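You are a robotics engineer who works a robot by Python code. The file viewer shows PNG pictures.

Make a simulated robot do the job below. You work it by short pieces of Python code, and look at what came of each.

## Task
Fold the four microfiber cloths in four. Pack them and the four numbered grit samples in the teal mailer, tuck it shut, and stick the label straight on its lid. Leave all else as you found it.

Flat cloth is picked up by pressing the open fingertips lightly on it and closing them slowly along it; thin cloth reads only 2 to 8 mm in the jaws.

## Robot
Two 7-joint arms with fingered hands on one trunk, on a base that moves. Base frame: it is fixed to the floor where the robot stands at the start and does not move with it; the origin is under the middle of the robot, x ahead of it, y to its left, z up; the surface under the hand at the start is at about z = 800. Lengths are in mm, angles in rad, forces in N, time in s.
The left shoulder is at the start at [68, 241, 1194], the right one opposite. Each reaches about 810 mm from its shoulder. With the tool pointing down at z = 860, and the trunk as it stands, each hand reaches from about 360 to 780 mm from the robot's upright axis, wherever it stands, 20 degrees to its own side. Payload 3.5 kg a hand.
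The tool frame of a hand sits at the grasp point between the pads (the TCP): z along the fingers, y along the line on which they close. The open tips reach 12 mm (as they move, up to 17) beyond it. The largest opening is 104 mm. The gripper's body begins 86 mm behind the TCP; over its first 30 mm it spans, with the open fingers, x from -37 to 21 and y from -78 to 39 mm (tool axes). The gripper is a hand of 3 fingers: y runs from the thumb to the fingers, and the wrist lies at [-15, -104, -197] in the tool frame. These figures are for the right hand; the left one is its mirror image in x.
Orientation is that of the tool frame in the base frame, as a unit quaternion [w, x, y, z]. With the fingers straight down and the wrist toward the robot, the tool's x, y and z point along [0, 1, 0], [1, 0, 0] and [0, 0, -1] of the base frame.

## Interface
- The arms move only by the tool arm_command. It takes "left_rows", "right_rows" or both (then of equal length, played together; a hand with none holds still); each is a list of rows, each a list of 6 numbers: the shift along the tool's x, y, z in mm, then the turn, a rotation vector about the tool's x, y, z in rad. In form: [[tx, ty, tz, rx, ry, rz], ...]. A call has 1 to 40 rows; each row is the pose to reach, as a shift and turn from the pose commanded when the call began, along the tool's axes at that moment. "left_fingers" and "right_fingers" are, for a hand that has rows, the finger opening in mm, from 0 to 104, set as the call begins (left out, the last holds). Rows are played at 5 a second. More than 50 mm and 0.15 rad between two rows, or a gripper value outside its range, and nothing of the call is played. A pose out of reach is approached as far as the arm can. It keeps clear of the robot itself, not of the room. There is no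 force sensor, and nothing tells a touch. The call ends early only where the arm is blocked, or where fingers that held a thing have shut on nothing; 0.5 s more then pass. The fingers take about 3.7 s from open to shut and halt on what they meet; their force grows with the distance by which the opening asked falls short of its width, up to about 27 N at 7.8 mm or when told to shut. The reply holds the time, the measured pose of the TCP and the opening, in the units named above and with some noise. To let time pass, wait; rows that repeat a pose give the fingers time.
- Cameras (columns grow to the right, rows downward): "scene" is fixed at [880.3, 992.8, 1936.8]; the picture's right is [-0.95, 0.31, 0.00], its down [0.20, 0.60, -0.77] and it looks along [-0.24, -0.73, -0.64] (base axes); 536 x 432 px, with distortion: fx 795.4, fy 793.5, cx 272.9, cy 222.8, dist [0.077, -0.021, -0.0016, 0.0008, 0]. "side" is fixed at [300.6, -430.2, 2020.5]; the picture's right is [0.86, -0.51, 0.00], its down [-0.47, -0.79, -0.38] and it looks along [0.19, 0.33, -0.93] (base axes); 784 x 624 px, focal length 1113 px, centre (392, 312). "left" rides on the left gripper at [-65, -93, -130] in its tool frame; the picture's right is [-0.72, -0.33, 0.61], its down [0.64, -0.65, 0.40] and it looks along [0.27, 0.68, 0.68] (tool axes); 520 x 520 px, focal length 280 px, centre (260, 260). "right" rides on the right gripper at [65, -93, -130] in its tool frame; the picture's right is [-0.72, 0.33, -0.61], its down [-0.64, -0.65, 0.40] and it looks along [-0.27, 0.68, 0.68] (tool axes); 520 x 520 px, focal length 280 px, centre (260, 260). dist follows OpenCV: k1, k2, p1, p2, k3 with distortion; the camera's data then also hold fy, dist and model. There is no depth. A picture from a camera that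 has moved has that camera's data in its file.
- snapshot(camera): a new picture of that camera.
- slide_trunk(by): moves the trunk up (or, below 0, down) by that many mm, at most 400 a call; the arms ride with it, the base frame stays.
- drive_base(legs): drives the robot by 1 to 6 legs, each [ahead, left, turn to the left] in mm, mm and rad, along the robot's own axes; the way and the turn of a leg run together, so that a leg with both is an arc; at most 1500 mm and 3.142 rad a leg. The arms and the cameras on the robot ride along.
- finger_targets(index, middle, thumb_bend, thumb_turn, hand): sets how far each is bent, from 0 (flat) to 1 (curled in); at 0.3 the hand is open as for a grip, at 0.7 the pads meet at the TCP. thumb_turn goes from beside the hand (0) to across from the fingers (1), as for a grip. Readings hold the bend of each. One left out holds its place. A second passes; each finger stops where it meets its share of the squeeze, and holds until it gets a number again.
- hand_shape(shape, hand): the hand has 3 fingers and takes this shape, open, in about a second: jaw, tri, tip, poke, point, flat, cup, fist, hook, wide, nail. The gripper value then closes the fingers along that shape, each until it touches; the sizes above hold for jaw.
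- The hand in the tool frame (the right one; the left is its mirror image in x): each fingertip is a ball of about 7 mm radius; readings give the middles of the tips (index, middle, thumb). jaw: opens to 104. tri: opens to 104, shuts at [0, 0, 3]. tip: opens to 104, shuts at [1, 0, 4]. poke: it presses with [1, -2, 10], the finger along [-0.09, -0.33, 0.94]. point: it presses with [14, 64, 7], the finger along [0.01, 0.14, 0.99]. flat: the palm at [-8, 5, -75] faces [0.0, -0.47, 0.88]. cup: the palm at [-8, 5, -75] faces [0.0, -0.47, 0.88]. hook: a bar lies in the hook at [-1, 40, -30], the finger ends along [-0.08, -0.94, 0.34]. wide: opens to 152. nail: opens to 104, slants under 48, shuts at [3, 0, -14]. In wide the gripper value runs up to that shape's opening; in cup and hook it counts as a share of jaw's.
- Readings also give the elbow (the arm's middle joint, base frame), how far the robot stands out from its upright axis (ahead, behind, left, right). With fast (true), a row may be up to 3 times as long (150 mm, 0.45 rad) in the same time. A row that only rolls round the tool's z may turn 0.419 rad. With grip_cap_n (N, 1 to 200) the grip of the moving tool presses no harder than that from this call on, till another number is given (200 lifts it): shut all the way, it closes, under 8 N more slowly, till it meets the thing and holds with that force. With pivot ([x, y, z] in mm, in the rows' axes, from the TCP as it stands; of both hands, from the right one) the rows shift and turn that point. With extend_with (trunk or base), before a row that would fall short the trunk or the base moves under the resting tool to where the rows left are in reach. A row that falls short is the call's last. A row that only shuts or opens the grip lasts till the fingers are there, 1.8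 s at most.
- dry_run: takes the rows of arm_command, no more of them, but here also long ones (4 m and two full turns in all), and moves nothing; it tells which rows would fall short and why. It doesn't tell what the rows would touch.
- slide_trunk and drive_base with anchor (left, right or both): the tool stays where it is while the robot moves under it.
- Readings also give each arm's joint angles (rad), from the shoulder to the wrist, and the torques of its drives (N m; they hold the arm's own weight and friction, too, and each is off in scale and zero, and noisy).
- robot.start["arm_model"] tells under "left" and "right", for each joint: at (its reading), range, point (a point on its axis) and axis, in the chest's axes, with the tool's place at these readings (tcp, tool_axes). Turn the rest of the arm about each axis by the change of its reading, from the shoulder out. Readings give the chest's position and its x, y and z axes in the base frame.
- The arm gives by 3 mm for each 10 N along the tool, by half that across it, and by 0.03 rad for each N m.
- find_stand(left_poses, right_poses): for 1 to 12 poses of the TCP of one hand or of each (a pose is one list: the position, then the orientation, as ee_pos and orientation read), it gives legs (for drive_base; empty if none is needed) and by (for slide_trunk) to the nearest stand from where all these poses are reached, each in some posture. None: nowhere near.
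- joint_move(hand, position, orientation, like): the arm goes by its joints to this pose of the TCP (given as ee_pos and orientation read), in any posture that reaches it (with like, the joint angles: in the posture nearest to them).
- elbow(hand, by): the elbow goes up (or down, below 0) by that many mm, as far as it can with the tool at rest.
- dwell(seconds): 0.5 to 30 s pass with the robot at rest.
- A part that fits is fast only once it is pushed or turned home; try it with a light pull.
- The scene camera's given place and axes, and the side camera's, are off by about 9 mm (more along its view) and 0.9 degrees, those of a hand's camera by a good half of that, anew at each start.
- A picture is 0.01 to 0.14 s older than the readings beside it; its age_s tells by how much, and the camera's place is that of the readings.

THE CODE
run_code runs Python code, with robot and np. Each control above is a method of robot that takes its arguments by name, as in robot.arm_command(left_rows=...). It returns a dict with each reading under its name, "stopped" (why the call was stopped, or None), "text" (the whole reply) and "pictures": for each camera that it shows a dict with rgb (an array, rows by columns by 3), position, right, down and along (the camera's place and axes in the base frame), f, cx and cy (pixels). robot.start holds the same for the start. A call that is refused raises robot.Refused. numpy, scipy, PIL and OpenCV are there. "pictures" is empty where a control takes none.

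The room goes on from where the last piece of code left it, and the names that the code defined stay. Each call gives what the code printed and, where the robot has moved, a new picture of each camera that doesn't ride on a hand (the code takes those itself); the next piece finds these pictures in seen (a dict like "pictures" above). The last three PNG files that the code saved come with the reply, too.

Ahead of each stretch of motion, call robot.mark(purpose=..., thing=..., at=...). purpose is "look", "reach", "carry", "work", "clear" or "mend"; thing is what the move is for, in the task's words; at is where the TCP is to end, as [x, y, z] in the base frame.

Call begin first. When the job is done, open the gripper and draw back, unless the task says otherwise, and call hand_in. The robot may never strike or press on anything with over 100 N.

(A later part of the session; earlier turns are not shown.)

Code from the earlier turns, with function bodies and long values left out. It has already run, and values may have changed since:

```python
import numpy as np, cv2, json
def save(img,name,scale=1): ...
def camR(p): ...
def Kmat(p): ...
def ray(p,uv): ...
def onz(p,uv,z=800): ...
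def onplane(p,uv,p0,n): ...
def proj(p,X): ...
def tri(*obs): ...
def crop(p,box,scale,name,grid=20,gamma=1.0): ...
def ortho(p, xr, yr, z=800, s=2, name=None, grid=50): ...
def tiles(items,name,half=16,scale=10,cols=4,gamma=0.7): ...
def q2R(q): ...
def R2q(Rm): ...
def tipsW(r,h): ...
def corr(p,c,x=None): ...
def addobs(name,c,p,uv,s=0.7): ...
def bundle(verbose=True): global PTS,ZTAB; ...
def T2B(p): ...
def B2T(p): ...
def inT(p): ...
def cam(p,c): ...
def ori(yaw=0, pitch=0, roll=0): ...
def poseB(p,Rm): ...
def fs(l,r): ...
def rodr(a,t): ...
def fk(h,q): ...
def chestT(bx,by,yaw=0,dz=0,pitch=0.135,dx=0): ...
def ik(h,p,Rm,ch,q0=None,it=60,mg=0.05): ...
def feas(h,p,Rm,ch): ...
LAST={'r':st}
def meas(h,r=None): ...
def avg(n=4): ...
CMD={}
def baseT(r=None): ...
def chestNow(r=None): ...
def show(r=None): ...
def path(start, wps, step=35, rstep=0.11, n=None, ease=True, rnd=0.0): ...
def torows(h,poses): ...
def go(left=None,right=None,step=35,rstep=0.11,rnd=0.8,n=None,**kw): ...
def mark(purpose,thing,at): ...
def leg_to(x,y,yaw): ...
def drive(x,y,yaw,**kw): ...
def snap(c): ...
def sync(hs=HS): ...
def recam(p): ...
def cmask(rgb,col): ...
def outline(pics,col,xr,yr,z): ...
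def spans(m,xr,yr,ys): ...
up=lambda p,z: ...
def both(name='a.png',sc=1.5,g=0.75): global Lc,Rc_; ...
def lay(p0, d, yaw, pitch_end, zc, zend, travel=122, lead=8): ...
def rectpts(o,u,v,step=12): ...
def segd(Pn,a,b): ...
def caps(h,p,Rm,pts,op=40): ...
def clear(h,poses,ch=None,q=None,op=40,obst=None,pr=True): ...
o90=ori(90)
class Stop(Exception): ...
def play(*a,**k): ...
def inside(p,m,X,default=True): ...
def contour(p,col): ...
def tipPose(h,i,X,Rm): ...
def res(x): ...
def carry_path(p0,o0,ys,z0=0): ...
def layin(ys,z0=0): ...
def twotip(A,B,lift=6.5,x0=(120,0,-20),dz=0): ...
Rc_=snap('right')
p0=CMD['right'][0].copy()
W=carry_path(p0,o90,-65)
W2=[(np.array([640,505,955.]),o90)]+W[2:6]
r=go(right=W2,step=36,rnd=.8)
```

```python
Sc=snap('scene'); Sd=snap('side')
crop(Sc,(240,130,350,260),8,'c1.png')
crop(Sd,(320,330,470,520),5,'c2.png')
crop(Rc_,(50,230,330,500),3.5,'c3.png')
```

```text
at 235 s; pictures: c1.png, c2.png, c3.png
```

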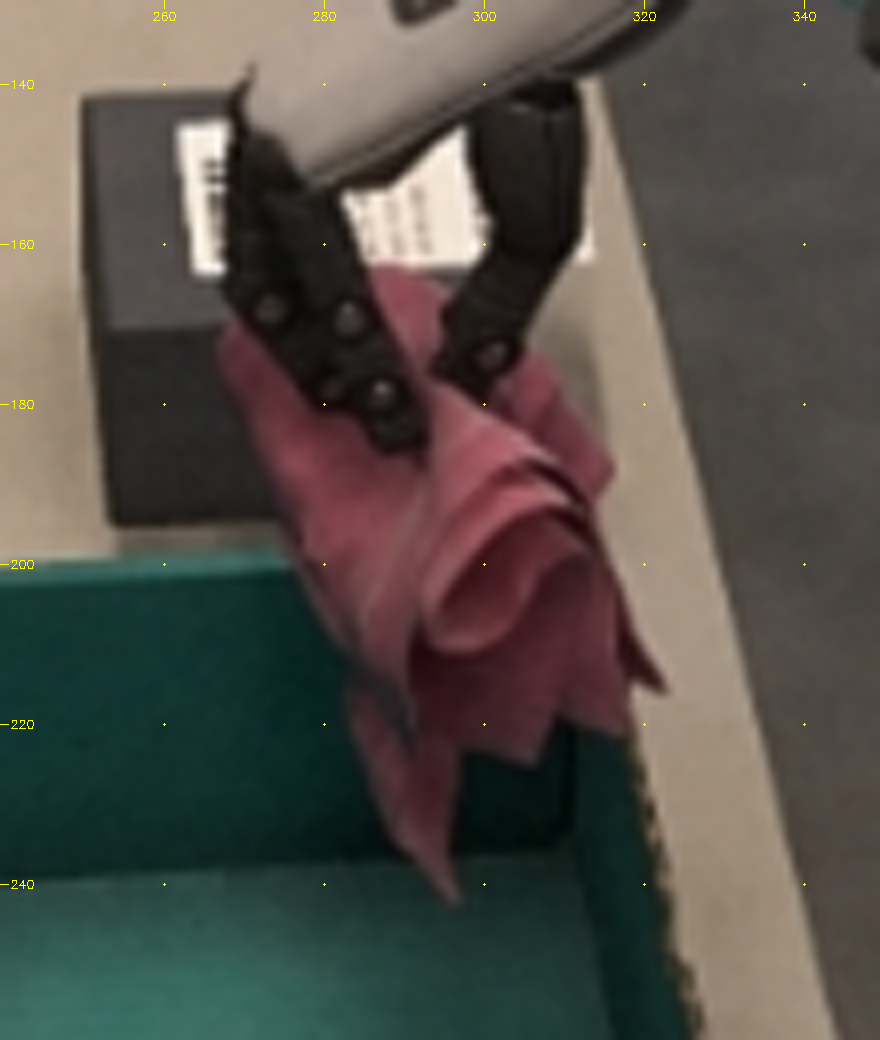

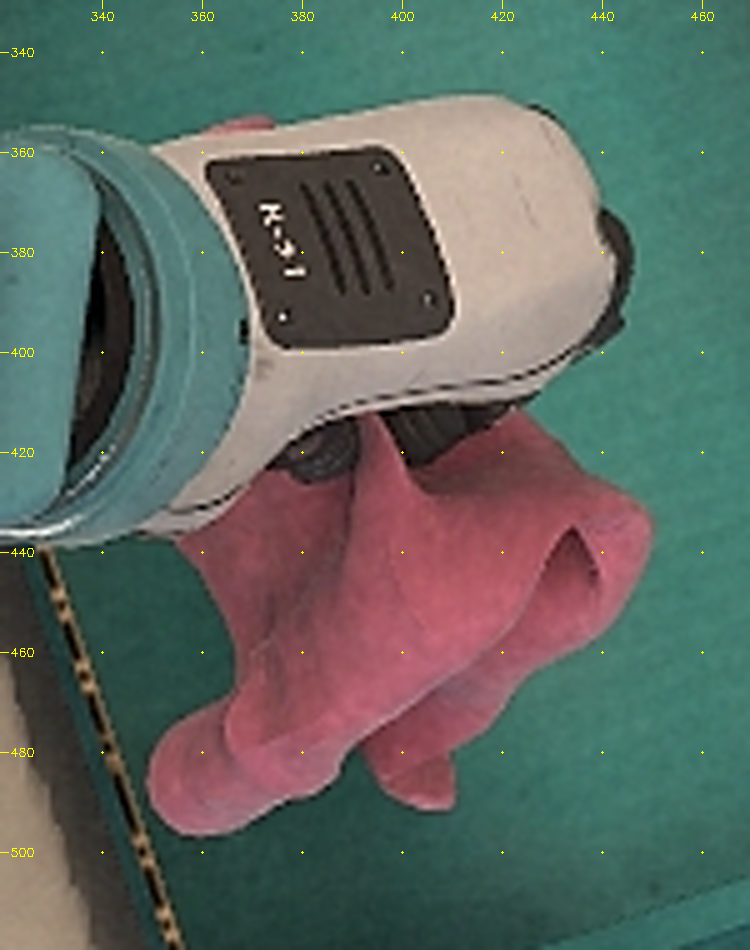

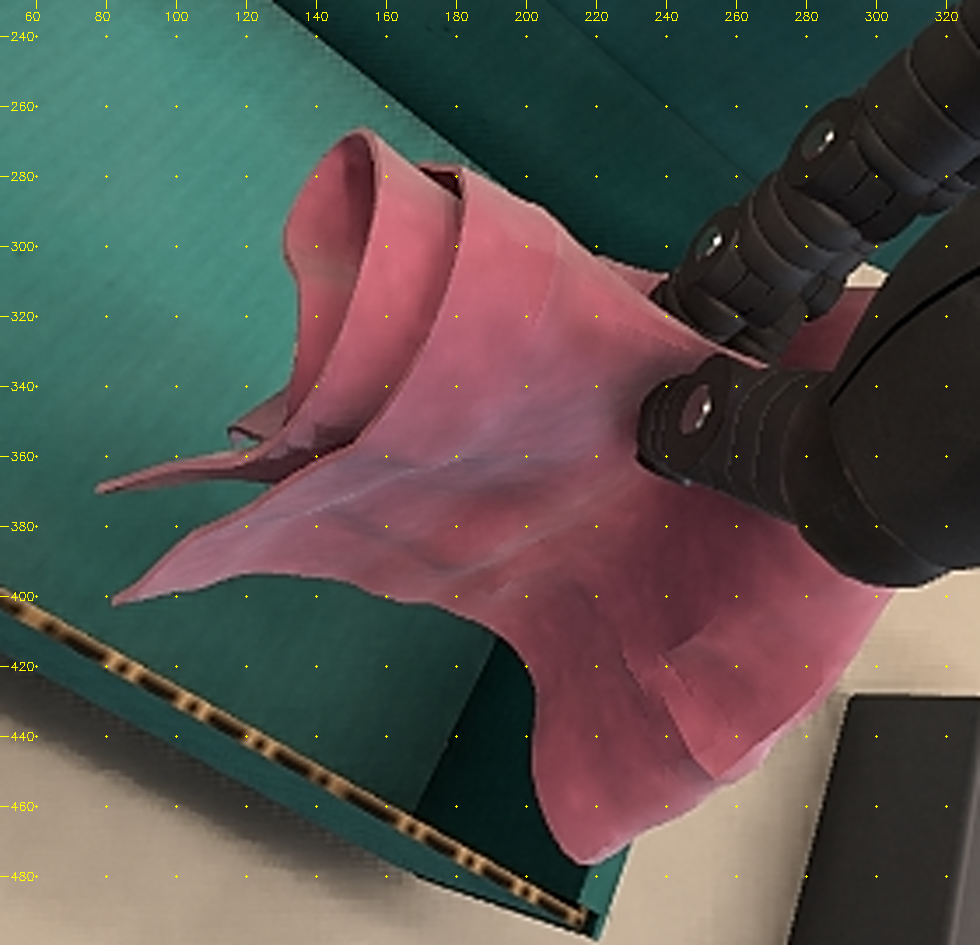

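```python
import inspect
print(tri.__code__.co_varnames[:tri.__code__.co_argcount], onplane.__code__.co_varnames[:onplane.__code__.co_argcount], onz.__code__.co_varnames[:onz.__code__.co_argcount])
def T3(*obs):
    A=np.zeros((3,3)); b=np.zeros(3); rs=[]
    for p,uv in obs:
        o,d=rayT(p,uv); M=np.eye(3)-np.outer(d,d); A+=M; b+=M@o; rs.append((o,d))
    X=np.linalg.solve(A,b)
    return np.round(X,1), [round(float(np.linalg.norm(np.cross(X-o,d))),1) for o,d in rs]
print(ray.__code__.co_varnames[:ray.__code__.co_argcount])
print(Sc.keys())
```

```text
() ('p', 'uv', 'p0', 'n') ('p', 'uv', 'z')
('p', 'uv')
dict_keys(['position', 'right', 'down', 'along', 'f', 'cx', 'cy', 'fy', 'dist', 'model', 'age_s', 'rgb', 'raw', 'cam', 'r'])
at 235 s; pictures: none, as the robot has not moved
```

```python
print(ray(Sc,(322,216)))
print(tri((Sc,(322.5,216)),(Rc_,(82,402))))
print(tri((Sc,(317,221)),(Rc_,(77,370))))
print(tri((Sc,(316,188)),(Rc_,(216,476)),(Sd,(356,494))))
print(tri((Sc,(297,243)),(Rc_,(116,354))))
print(tri((Sc,(267,175)),(Sd,(449,436))))
print(tri((Sc,(294,209)),(Rc_,(152,267))))
print(onplane(Sc,(297,243),np.array([0,-30,0.]),np.array([0,1.,0])))
```

```text
(array([ 647.5, 1154.6, 1935.5]), array([-0.1, -0.8, -0.6]))
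(array([433.4, -20.9, 962.1]), [0.8, 0.8])
(array([445.1,  -8.9, 960.1]), [1.5, 1.5])
(array([ 435.4, -114. ,  959.5]), [1.4, 1.3, 2.5])
(array([480.1, -27.3, 890.2]), [1.2, 1.2])
(array([ 534.3, -101.3, 1008.2]), [0.6, 0.6])
(array([ 494.4,   -0.6, 1001.8]), [1.8, 1.8])
[480.8 -30.  888.6]
at 235 s; pictures: none, as the robot has not moved
```

```python
def layin2(ys,z0=0):
    return [(np.array([502,ys,975.+z0]),ori(0)),(np.array([501,ys,942.+z0]),ori(0)),(np.array([510,ys,922.+z0]),ori(0)),
            (np.array([533,ys,895.+z0]),ori(0,2)),(np.array([557,ys,864.+z0*.9]),ori(0,5)),(np.array([574,ys,840.+z0*.8]),ori(0,6)),(np.array([583,ys,826.+z0*.7]),ori(0,6))]
W=layin2(-65)
print(clear('right',[W[-1]],op=24))
r=go(right=W,step=17,rnd=.6)
Sc=snap('scene'); Sd=snap('side')
both('b.png')
```

```text
right clear {'lid': (1, 'fing2', 0), 'walls': (38, 'cam', 0), 'disp': (184, 'wrist', 0)} ikerr 0.0
({'lid': (1, 'fing2', 0), 'walls': (38, 'cam', 0), 'disp': (184, 'wrist', 0)}, np.float64(0.008849858387404479), array([ 1. ,  1. , -1. ,  0.7,  2. , -0.8, -1. ]), array([[ 203.9,  443.8, 1194.8],
       [ 186.6,  379.1, 1194.8],
       [ 201.7,  295. , 1165.3],
       [ 265.2,  104.2, 1094.8],
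       [ 314.6,   30.6, 1064.7],
       [ 458.6,  -80.1, 1011.4],
       [ 496.1,  -80.1,  971.1]]))
t 238.7 stopped None base [181.2 633.6 -15. ] chest [ 230.1  616.5 1196.3] pitch 0.136
  left [735.  734.6 935.4] err [ 0.  -0.4  0.4] [-0.2  0.1 -0. ] open 40.8 tips [[-5.9, 26.9, 4.7], [10.6, 27.0, 3.8], [0.3, -28.1, 2.5]] elbow [ 534.6 1048.3 1189. ]
  right [583.5 -64.9 827. ] err [0.5 0.1 1. ] [-0.3 -0.1 -0.1] open 0.0 tips [[6.6, 0.8, 3.6], [-5.7, 3.9, 4.4], [-3.5, -11.8, 3.1]] elbow [ 263.4  101.6 1098. ]
at 239 s; pictures: scene, side, b.png
```

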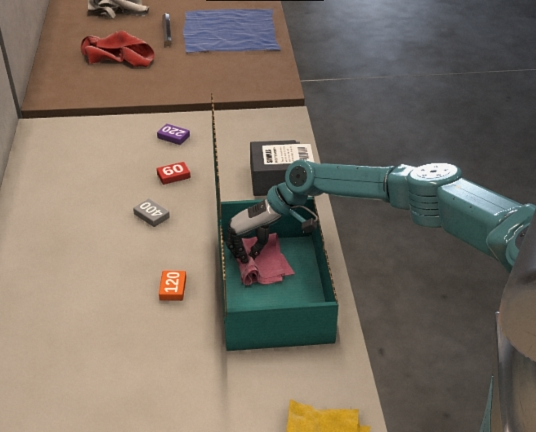

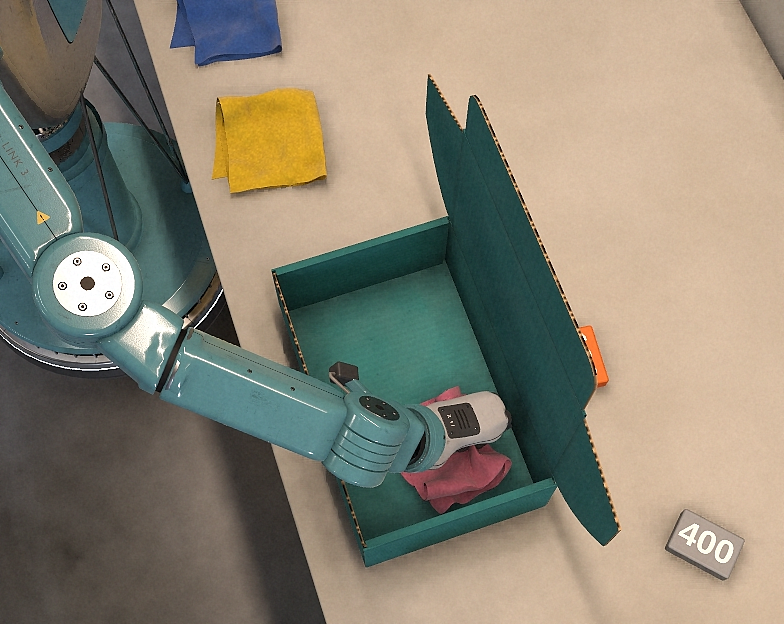

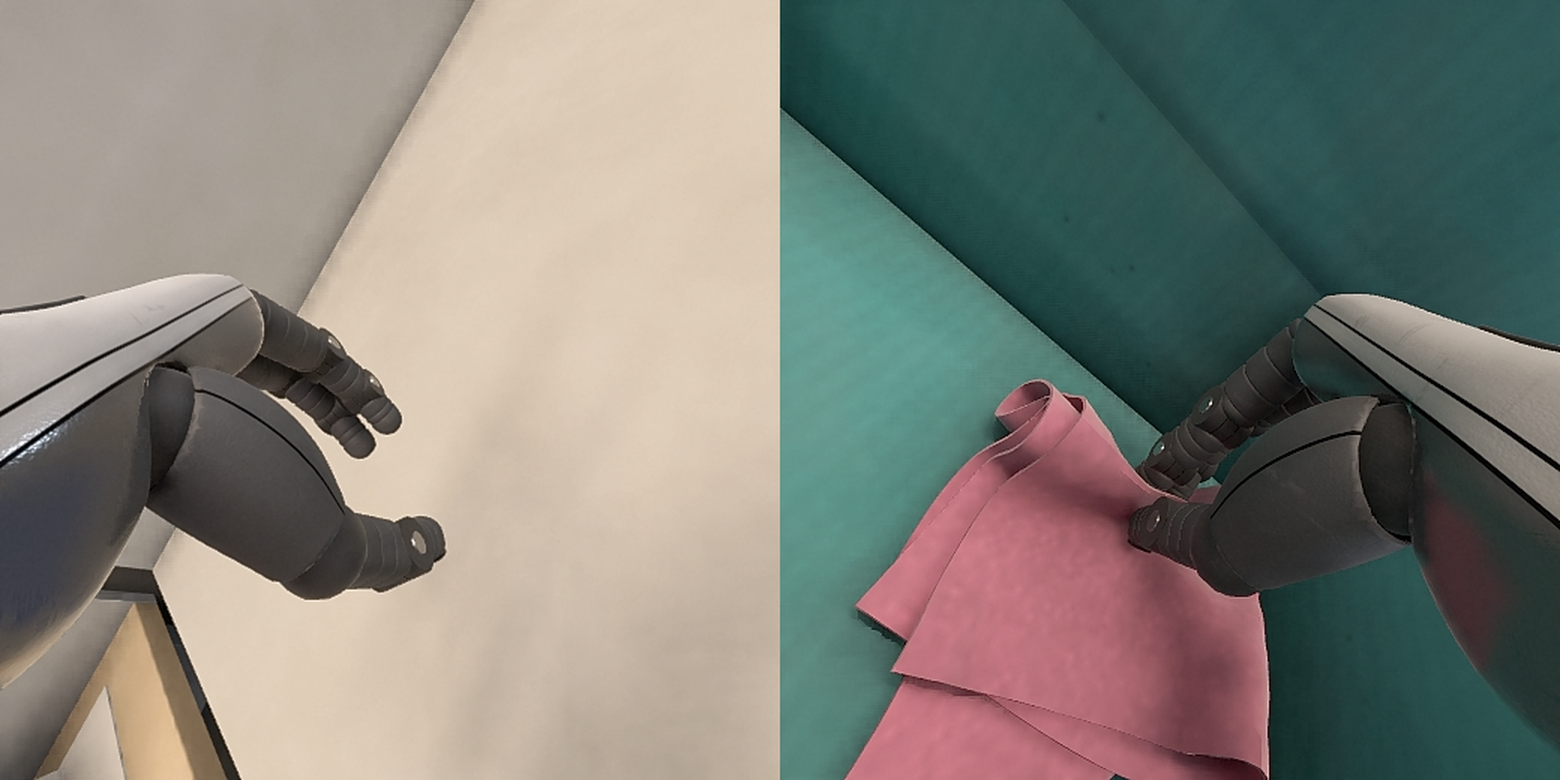

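```python
ortho(Rc_,(430,640),(-160,60),z=808,s=4,name='o1.png')
ortho(Sc,(430,640),(-160,60),z=808,s=4,name='o2.png')
ortho(Sd,(430,640),(-160,60),z=808,s=4,name='o3.png')
```

```text
at 239 s; pictures: o1.png, o2.png, o3.png
```

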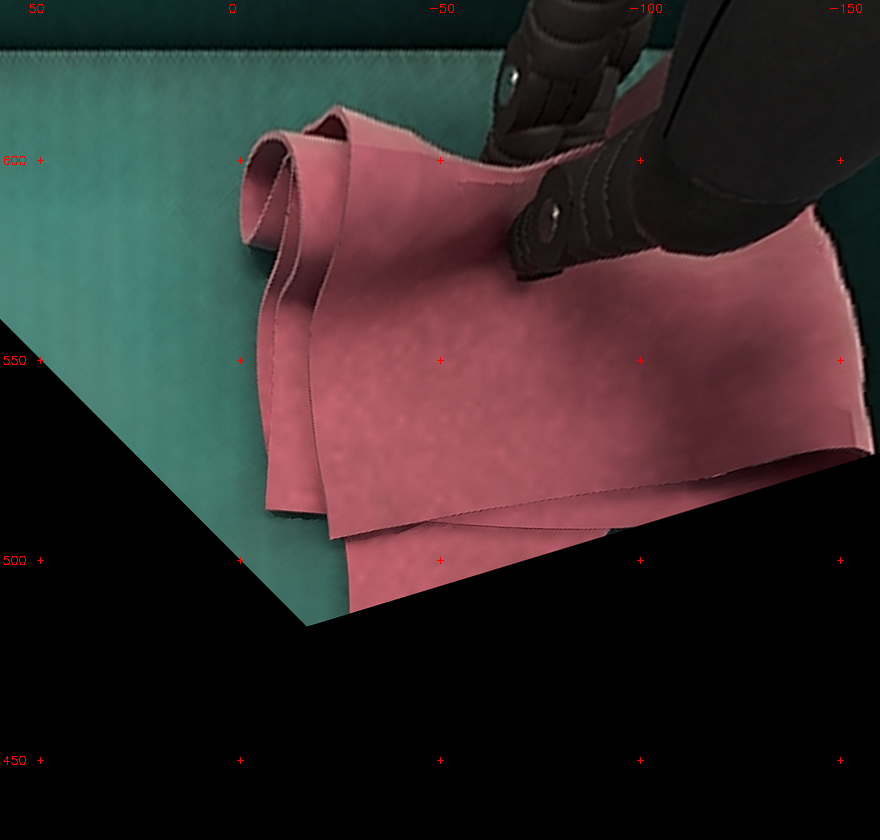

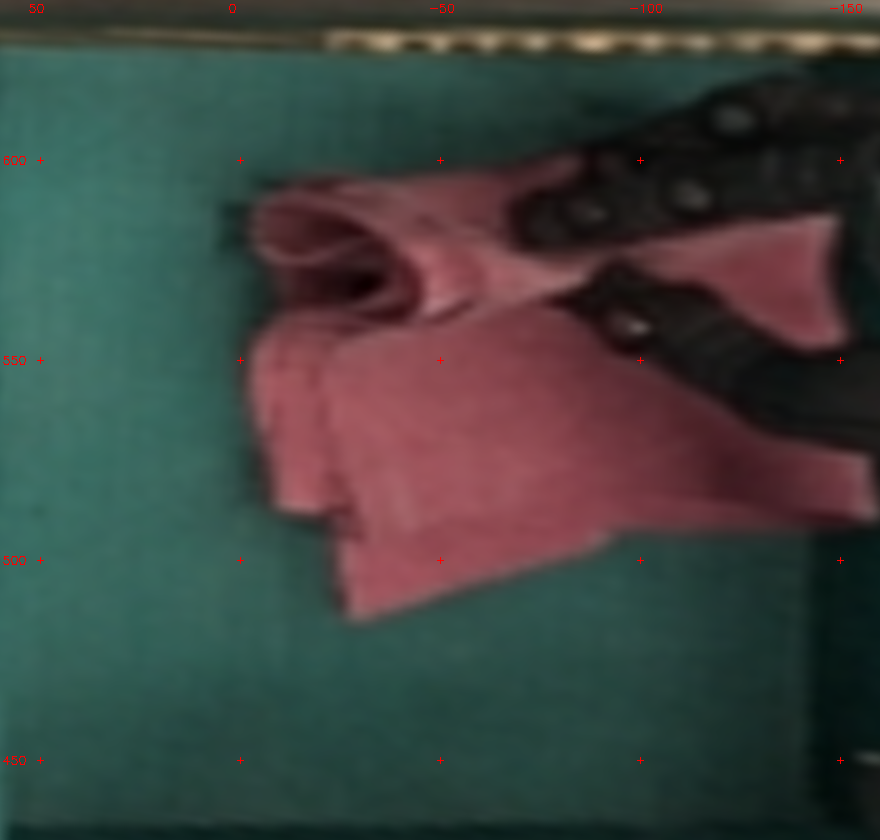

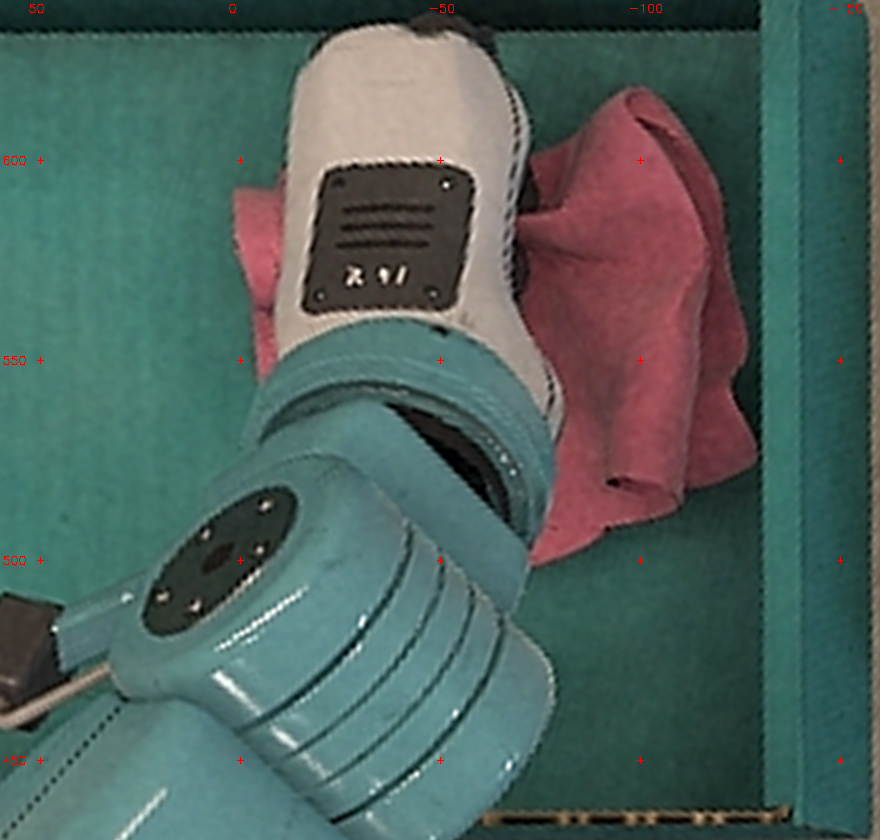

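```python
print(clear('right',[(np.array([574,-65,818.5]),ori(0,4))],op=40)[0])
r=go(right=[(np.array([574,-65,818.5]),ori(0,4))],n=3)
mark('clear','pink cloth',(540,-40,960))
P=(np.array([574,-65,818.5]),ori(0,4))
r=play(right=[P]*7+path(P,[(np.array([570,-65,850.]),ori(0,4))],n=3),rf=40)
Sc=snap('scene'); Sd=snap('side')
both('b.png')
```

```text
right clear {'lid': (1, 'fing2', 0), 'walls': (32, 'cam', 0), 'disp': (183, 'wrist', 0)} ikerr 0.0
{'lid': (1, 'fing2', 0), 'walls': (32, 'cam', 0), 'disp': (183, 'wrist', 0)}
t 239.7 stopped None base [181.2 633.6 -15. ] chest [ 229.9  616.7 1196.4] pitch 0.135
  left [734.9 734.8 935.5] err [-0.1 -0.2  0.5] [-0.2  0.1 -0. ] open 40.8 tips [[-5.9, 26.9, 4.7], [10.6, 27.0, 3.8], [0.3, -28.1, 2.5]] elbow [ 534.6 1048.3 1189. ]
  right [574.3 -65.  820.5] err [ 0.3 -0.   2. ] [-0.1 -0.2  0.1] open 0.0 tips [[6.6, 0.8, 3.6], [-5.7, 3.9, 4.4], [-3.5, -11.8, 3.1]] elbow [ 262.4  101.3 1098. ]
t 242.8 stopped None base [181.2 633.6 -15. ] chest [ 230.   616.4 1196.3] pitch 0.136
  left [735.  734.6 935.4] err [ 0.  -0.4  0.4] [-0.2  0.1 -0. ] open 40.8 tips [[-5.9, 26.9, 4.7], [10.6, 27.0, 3.8], [0.3, -28.1, 2.5]] elbow [ 534.6 1048.3 1189. ]
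  right [569.6 -64.8 851.1] err [-0.4  0.2  1.1] [-0.1 -0.1  0.1] open 38.6 tips [[5.7, 26.3, 4.4], [-10.9, 26.4, 3.3], [-0.4, -26.8, 3.8]] elbow [ 243.   92. 1115.]
at 243 s; pictures: scene, side, b.png
```

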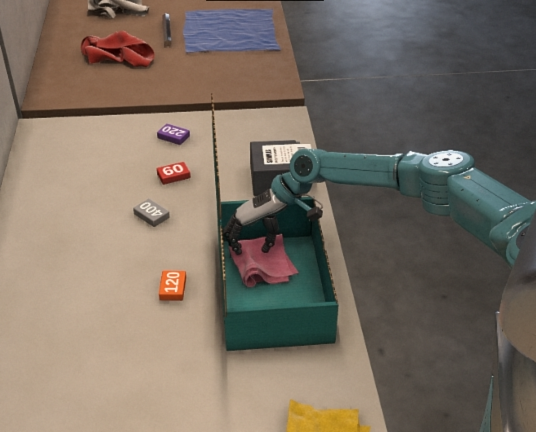

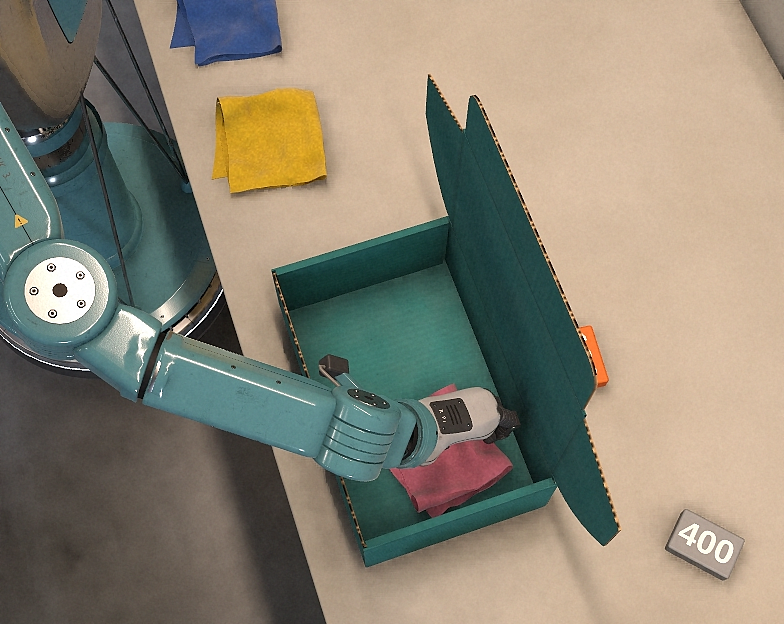

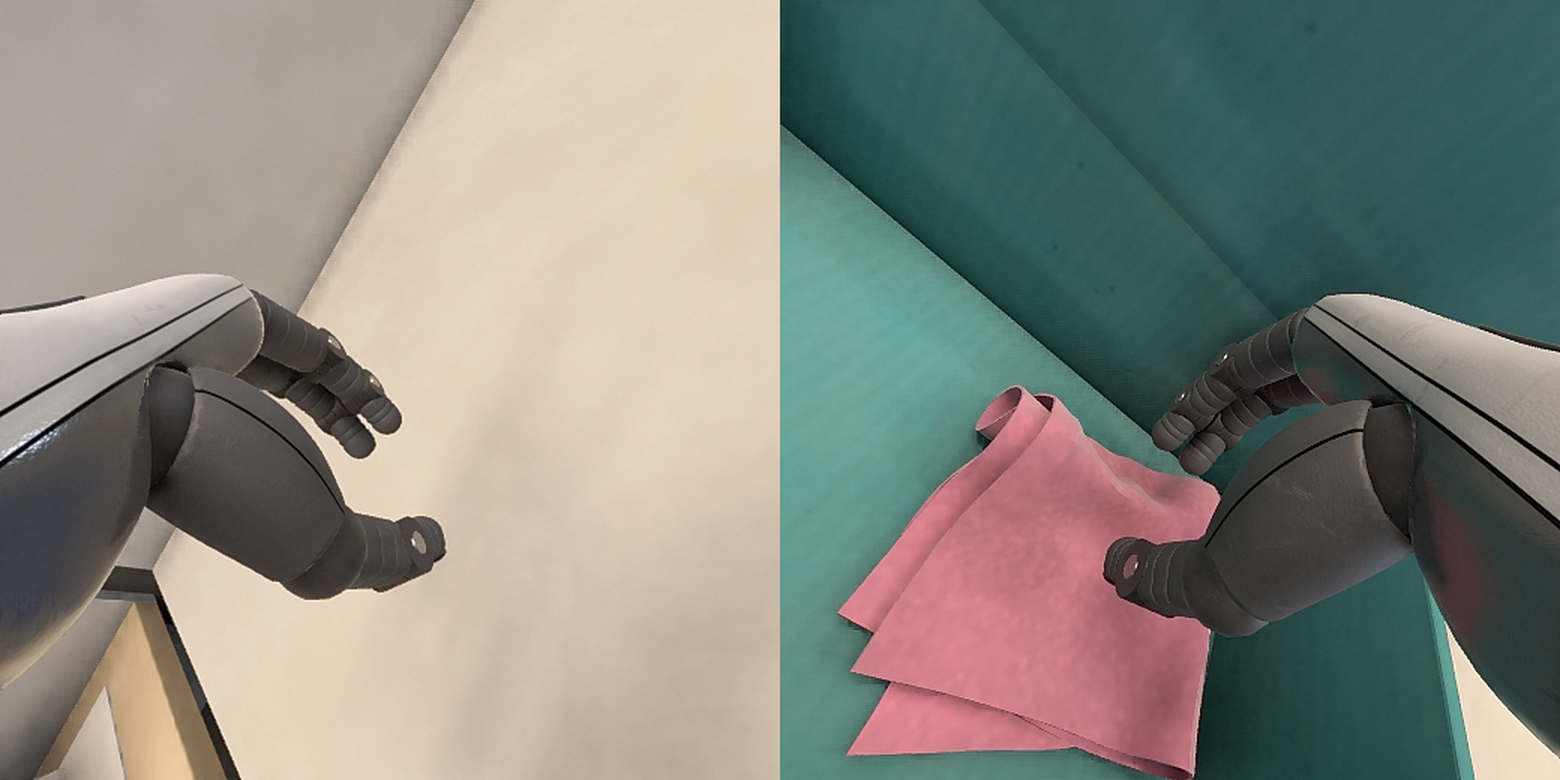

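```python
ortho(Rc_,(430,640),(-160,60),z=808,s=4,name='o1.png')
ortho(Sc,(430,640),(-160,60),z=808,s=4,name='o2.png')
ortho(Sd,(370,620),(270,640),z=806,s=3,name='o3.png')
```

```text
at 243 s; pictures: o1.png, o2.png, o3.png
```

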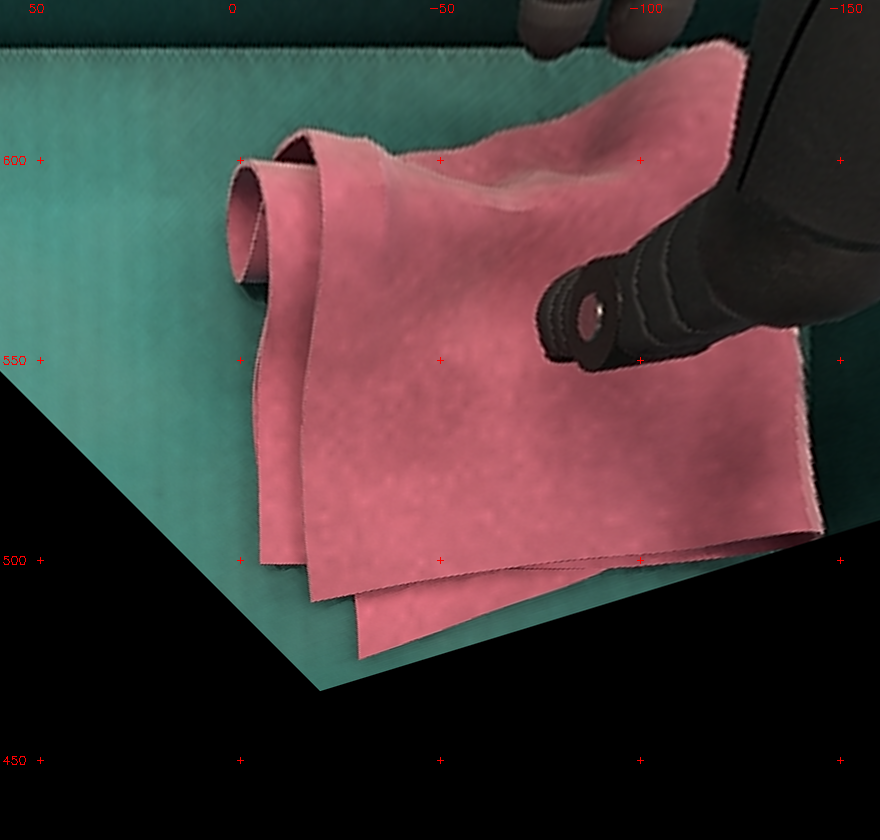

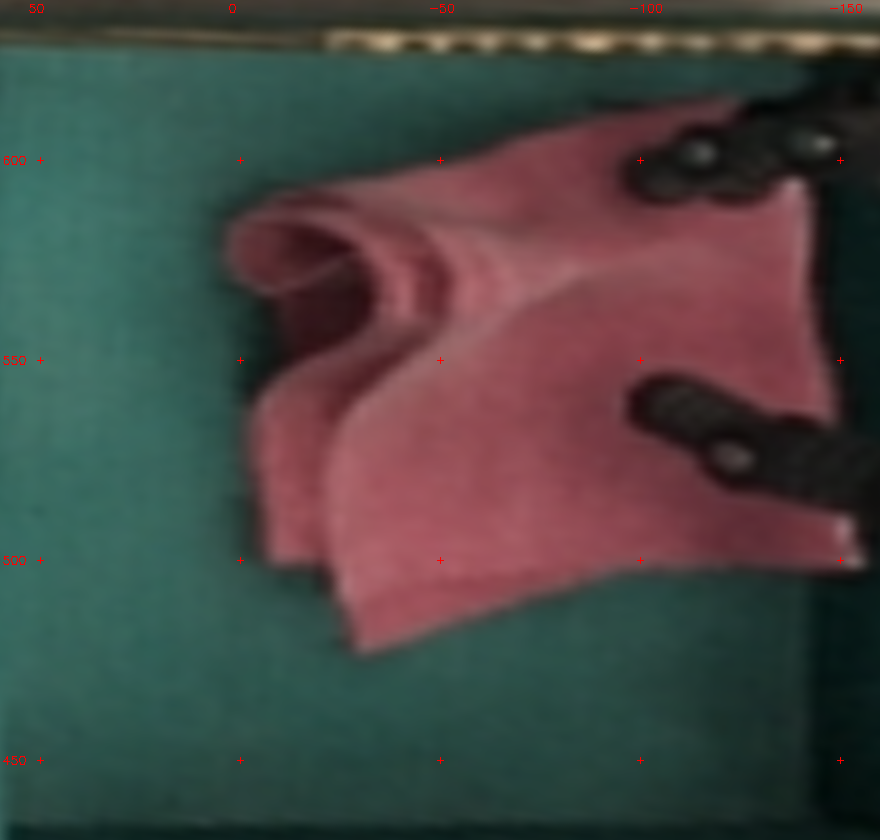

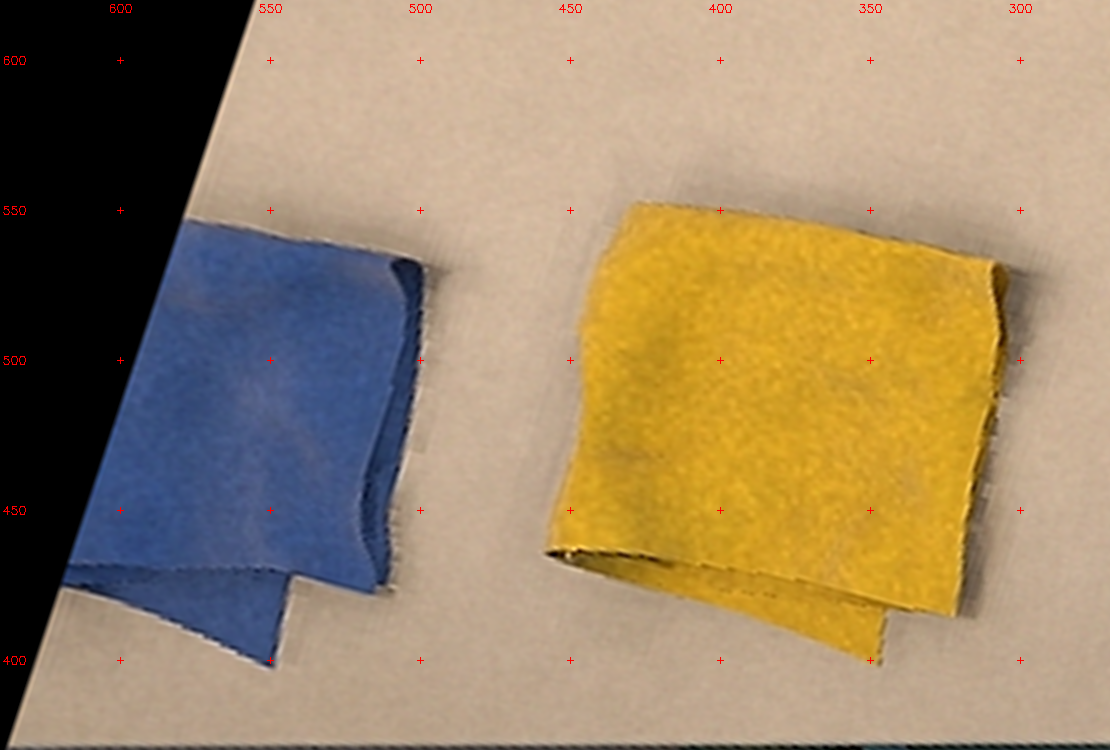

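```python
mark('reach','green cloth',(497,791,811.6))
W=[(np.array([545,-55,930.]),ori(0,2)),(np.array([515,30,975.]),ori(8)),(np.array([500,200,975.]),ori(35)),(np.array([497,420,950.]),ori(70)),(np.array([497,680,915.]),o90),(np.array([497,785,875.]),o90)]
rows=path(CMD['right'],W,step=42,rnd=.8)
print(len(rows)); print(clear('right',rows[::2])[0])
r=play(right=rows,dry=True); print(r['text'][:300])
```

```text
25
right clear {'lid': (10, 'fing2', 0), 'walls': (58, 'thumb', 4), 'disp': (207, 'wrist', 0)} ikerr 0.2
{'lid': (10, 'fing2', 0), 'walls': (58, 'thumb', 4), 'disp': (207, 'wrist', 0)}
dry: every row is in reach
right fingertips at the last pose, as now bent (base frame): [[653.0, 688.0, 870.0], [670.0, 685.0, 870.0], [647.0, 634.0, 871.0]]
every row is in reach
right fingertips at the last pose, as now bent (base frame): [[653.0, 688.0, 870.0], [670.0, 685.0, 870.0], [647.0, 634.0, 871.0]]
at 243 s; pictures: scene, side
```

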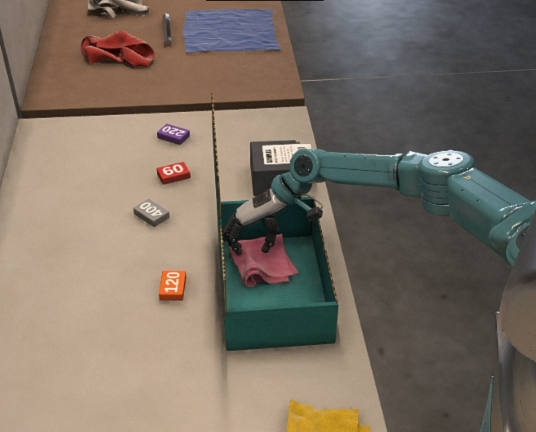

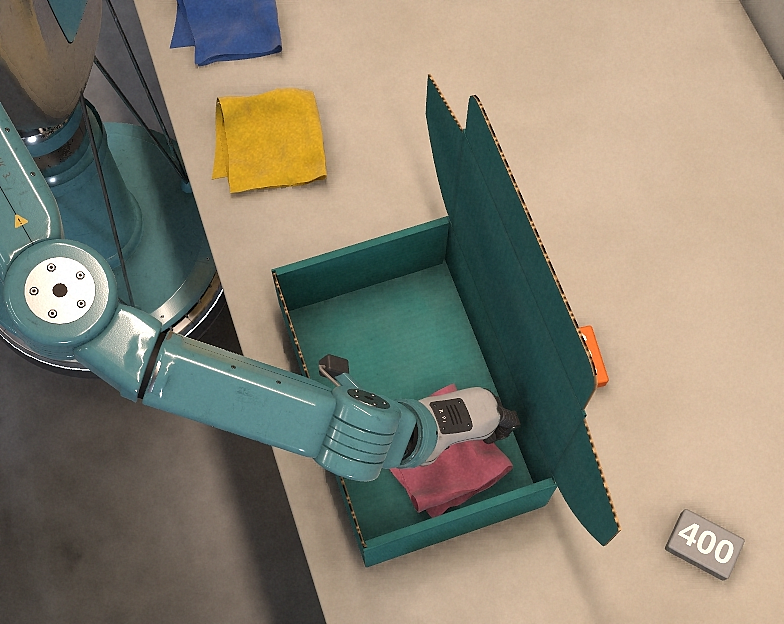

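```python
r=play(right=rows)
both('b.png')
ortho(Rc_,(390,610),(660,870),z=808,s=4,name='o1.png')
Sd=snap('side')
ortho(Sd,(430,640),(-160,160),z=808,s=3,name='o3.png')
```

```text
t 248.1 stopped None base [181.2 633.6 -15. ] chest [ 229.8  616.6 1197.2] pitch 0.135
  left [735.1 734.5 935.5] err [ 0.1 -0.5  0.5] [-0.2  0.1 -0. ] open 40.8 tips [[-5.9, 26.9, 4.7], [10.6, 27.0, 3.8], [0.3, -28.1, 2.5]] elbow [ 534.6 1048.3 1190. ]
  right [496.7 784.8 873.7] err [-0.3 -0.2 -1.3] [-0.2 -0.3  0. ] open 38.6 tips [[5.7, 26.3, 4.4], [-10.9, 26.4, 3.3], [0.0, -28.1, 3.2]] elbow [ 456.7  406.9 1059. ]
at 248 s; pictures: scene, side, b.png, o1.png, o3.png
```

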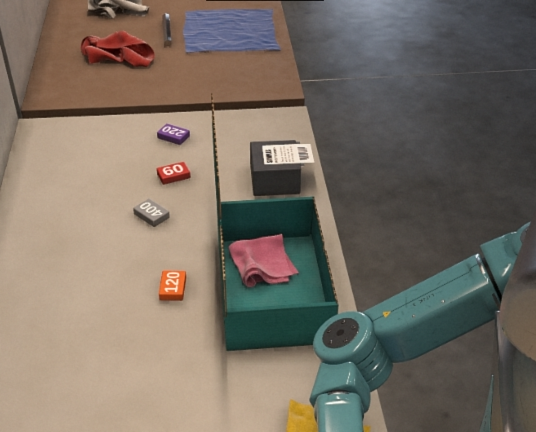

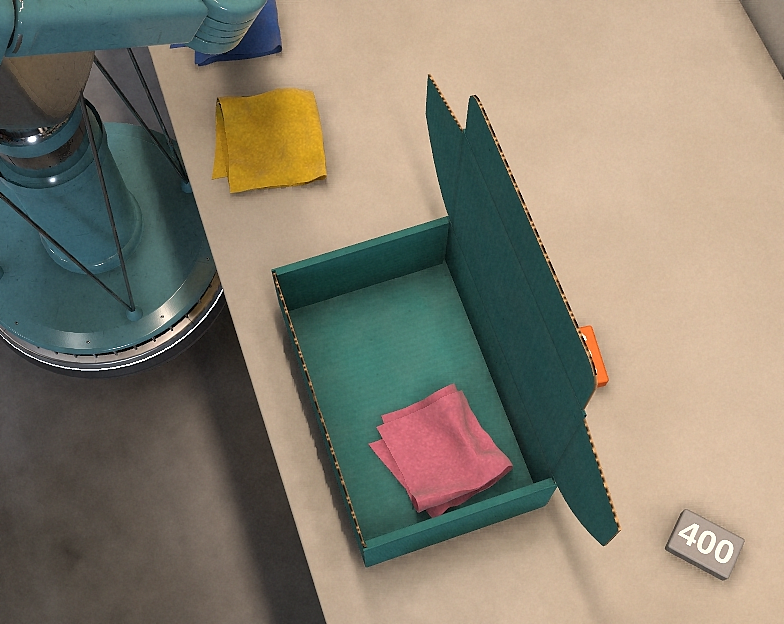

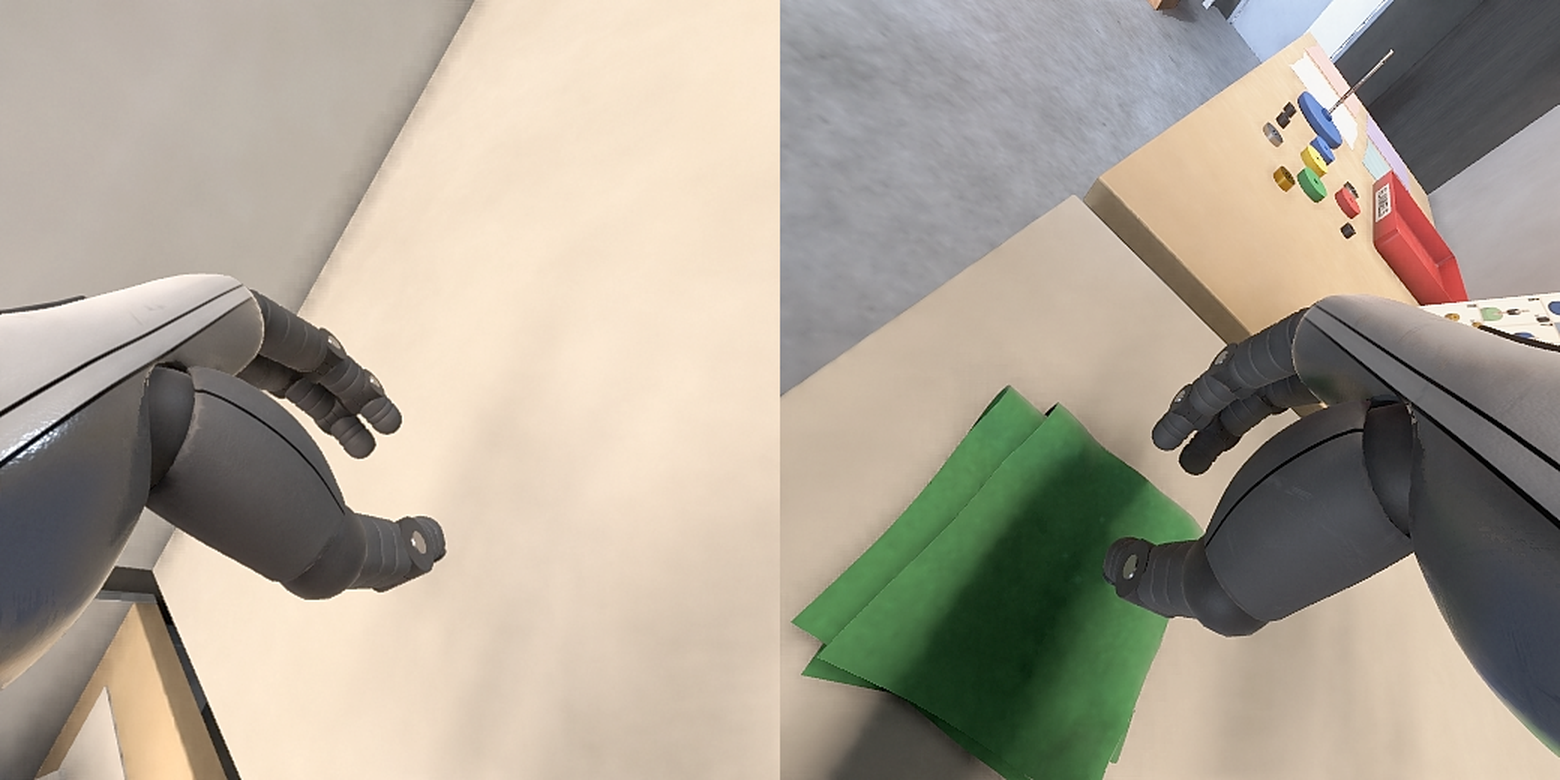

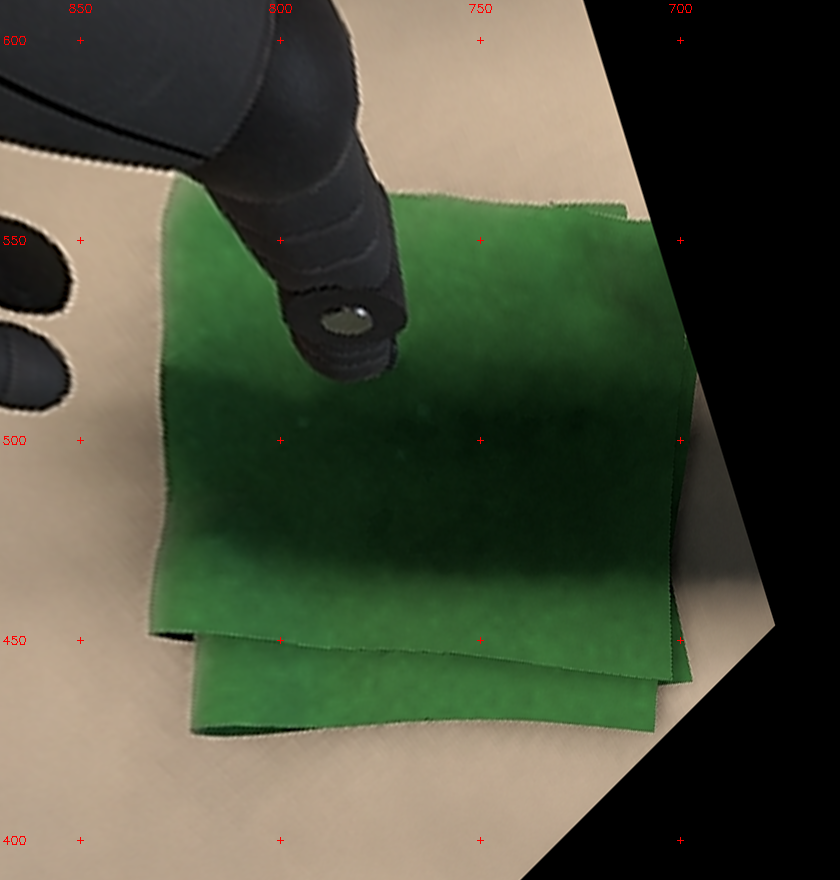

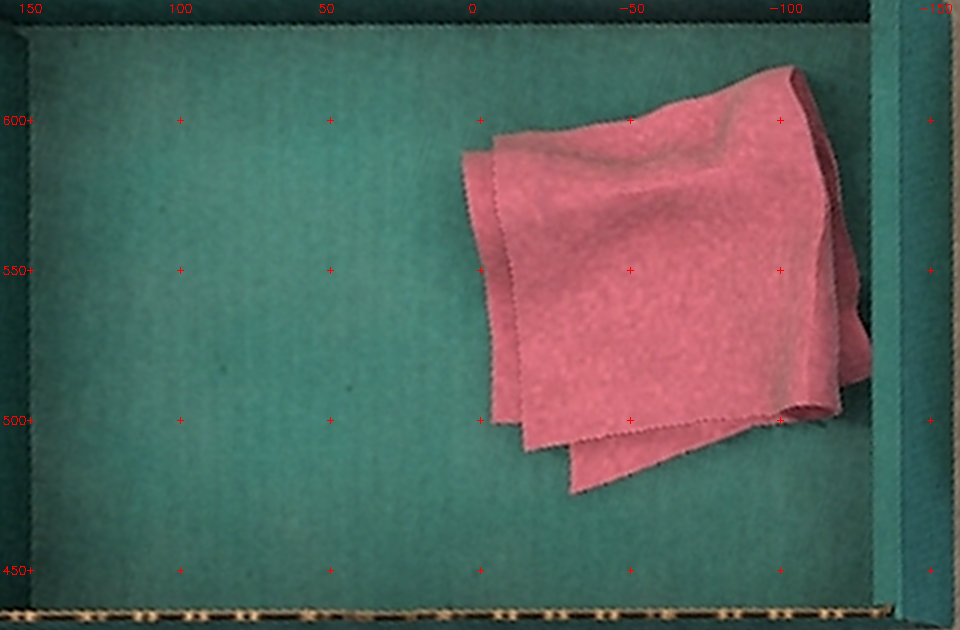

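```python
p0=np.array([498,792,811.6])
r=go(right=[(p0+[0,0,14],o90),(p0,o90)],step=20,rnd=0)
r=play(right=[(p0,o90)]*8,rf=0)
both('b.png')
```

```text
t 249.4 stopped None base [181.2 633.6 -15. ] chest [ 229.3  616.3 1197.2] pitch 0.135
  left [734.8 734.5 935.9] err [-0.2 -0.5  0.9] [-0.2  0.1 -0. ] open 40.8 tips [[-5.9, 26.9, 4.7], [10.6, 27.0, 3.8], [0.3, -28.1, 2.5]] elbow [ 534.6 1048.3 1190. ]
  right [497.8 792.5 813.7] err [-0.2  0.5  2.1] [ 0.  -0.2  0. ] open 39.4 tips [[5.7, 26.3, 4.4], [-10.9, 26.4, 3.3], [0.0, -28.1, 3.2]] elbow [ 434.5  419.4 1025. ]
t 253.7 stopped None base [181.2 633.6 -15. ] chest [ 229.5  616.4 1197.1] pitch 0.135
  left [734.8 734.5 935.6] err [-0.2 -0.5  0.6] [-0.2  0.1 -0. ] open 40.8 tips [[-5.9, 26.9, 4.7], [10.6, 27.0, 3.8], [0.3, -28.1, 2.5]] elbow [ 534.6 1048.3 1189. ]
  right [498.4 793.3 815.3] err [0.4 1.3 3.7] [ 0.3 -0.2  0. ] open 0.0 tips [[6.4, 3.4, 3.8], [-9.0, 4.8, 4.3], [0.4, -14.2, 3.5]] elbow [ 434.5  419.4 1025. ]
at 254 s; pictures: scene, side, b.png
```

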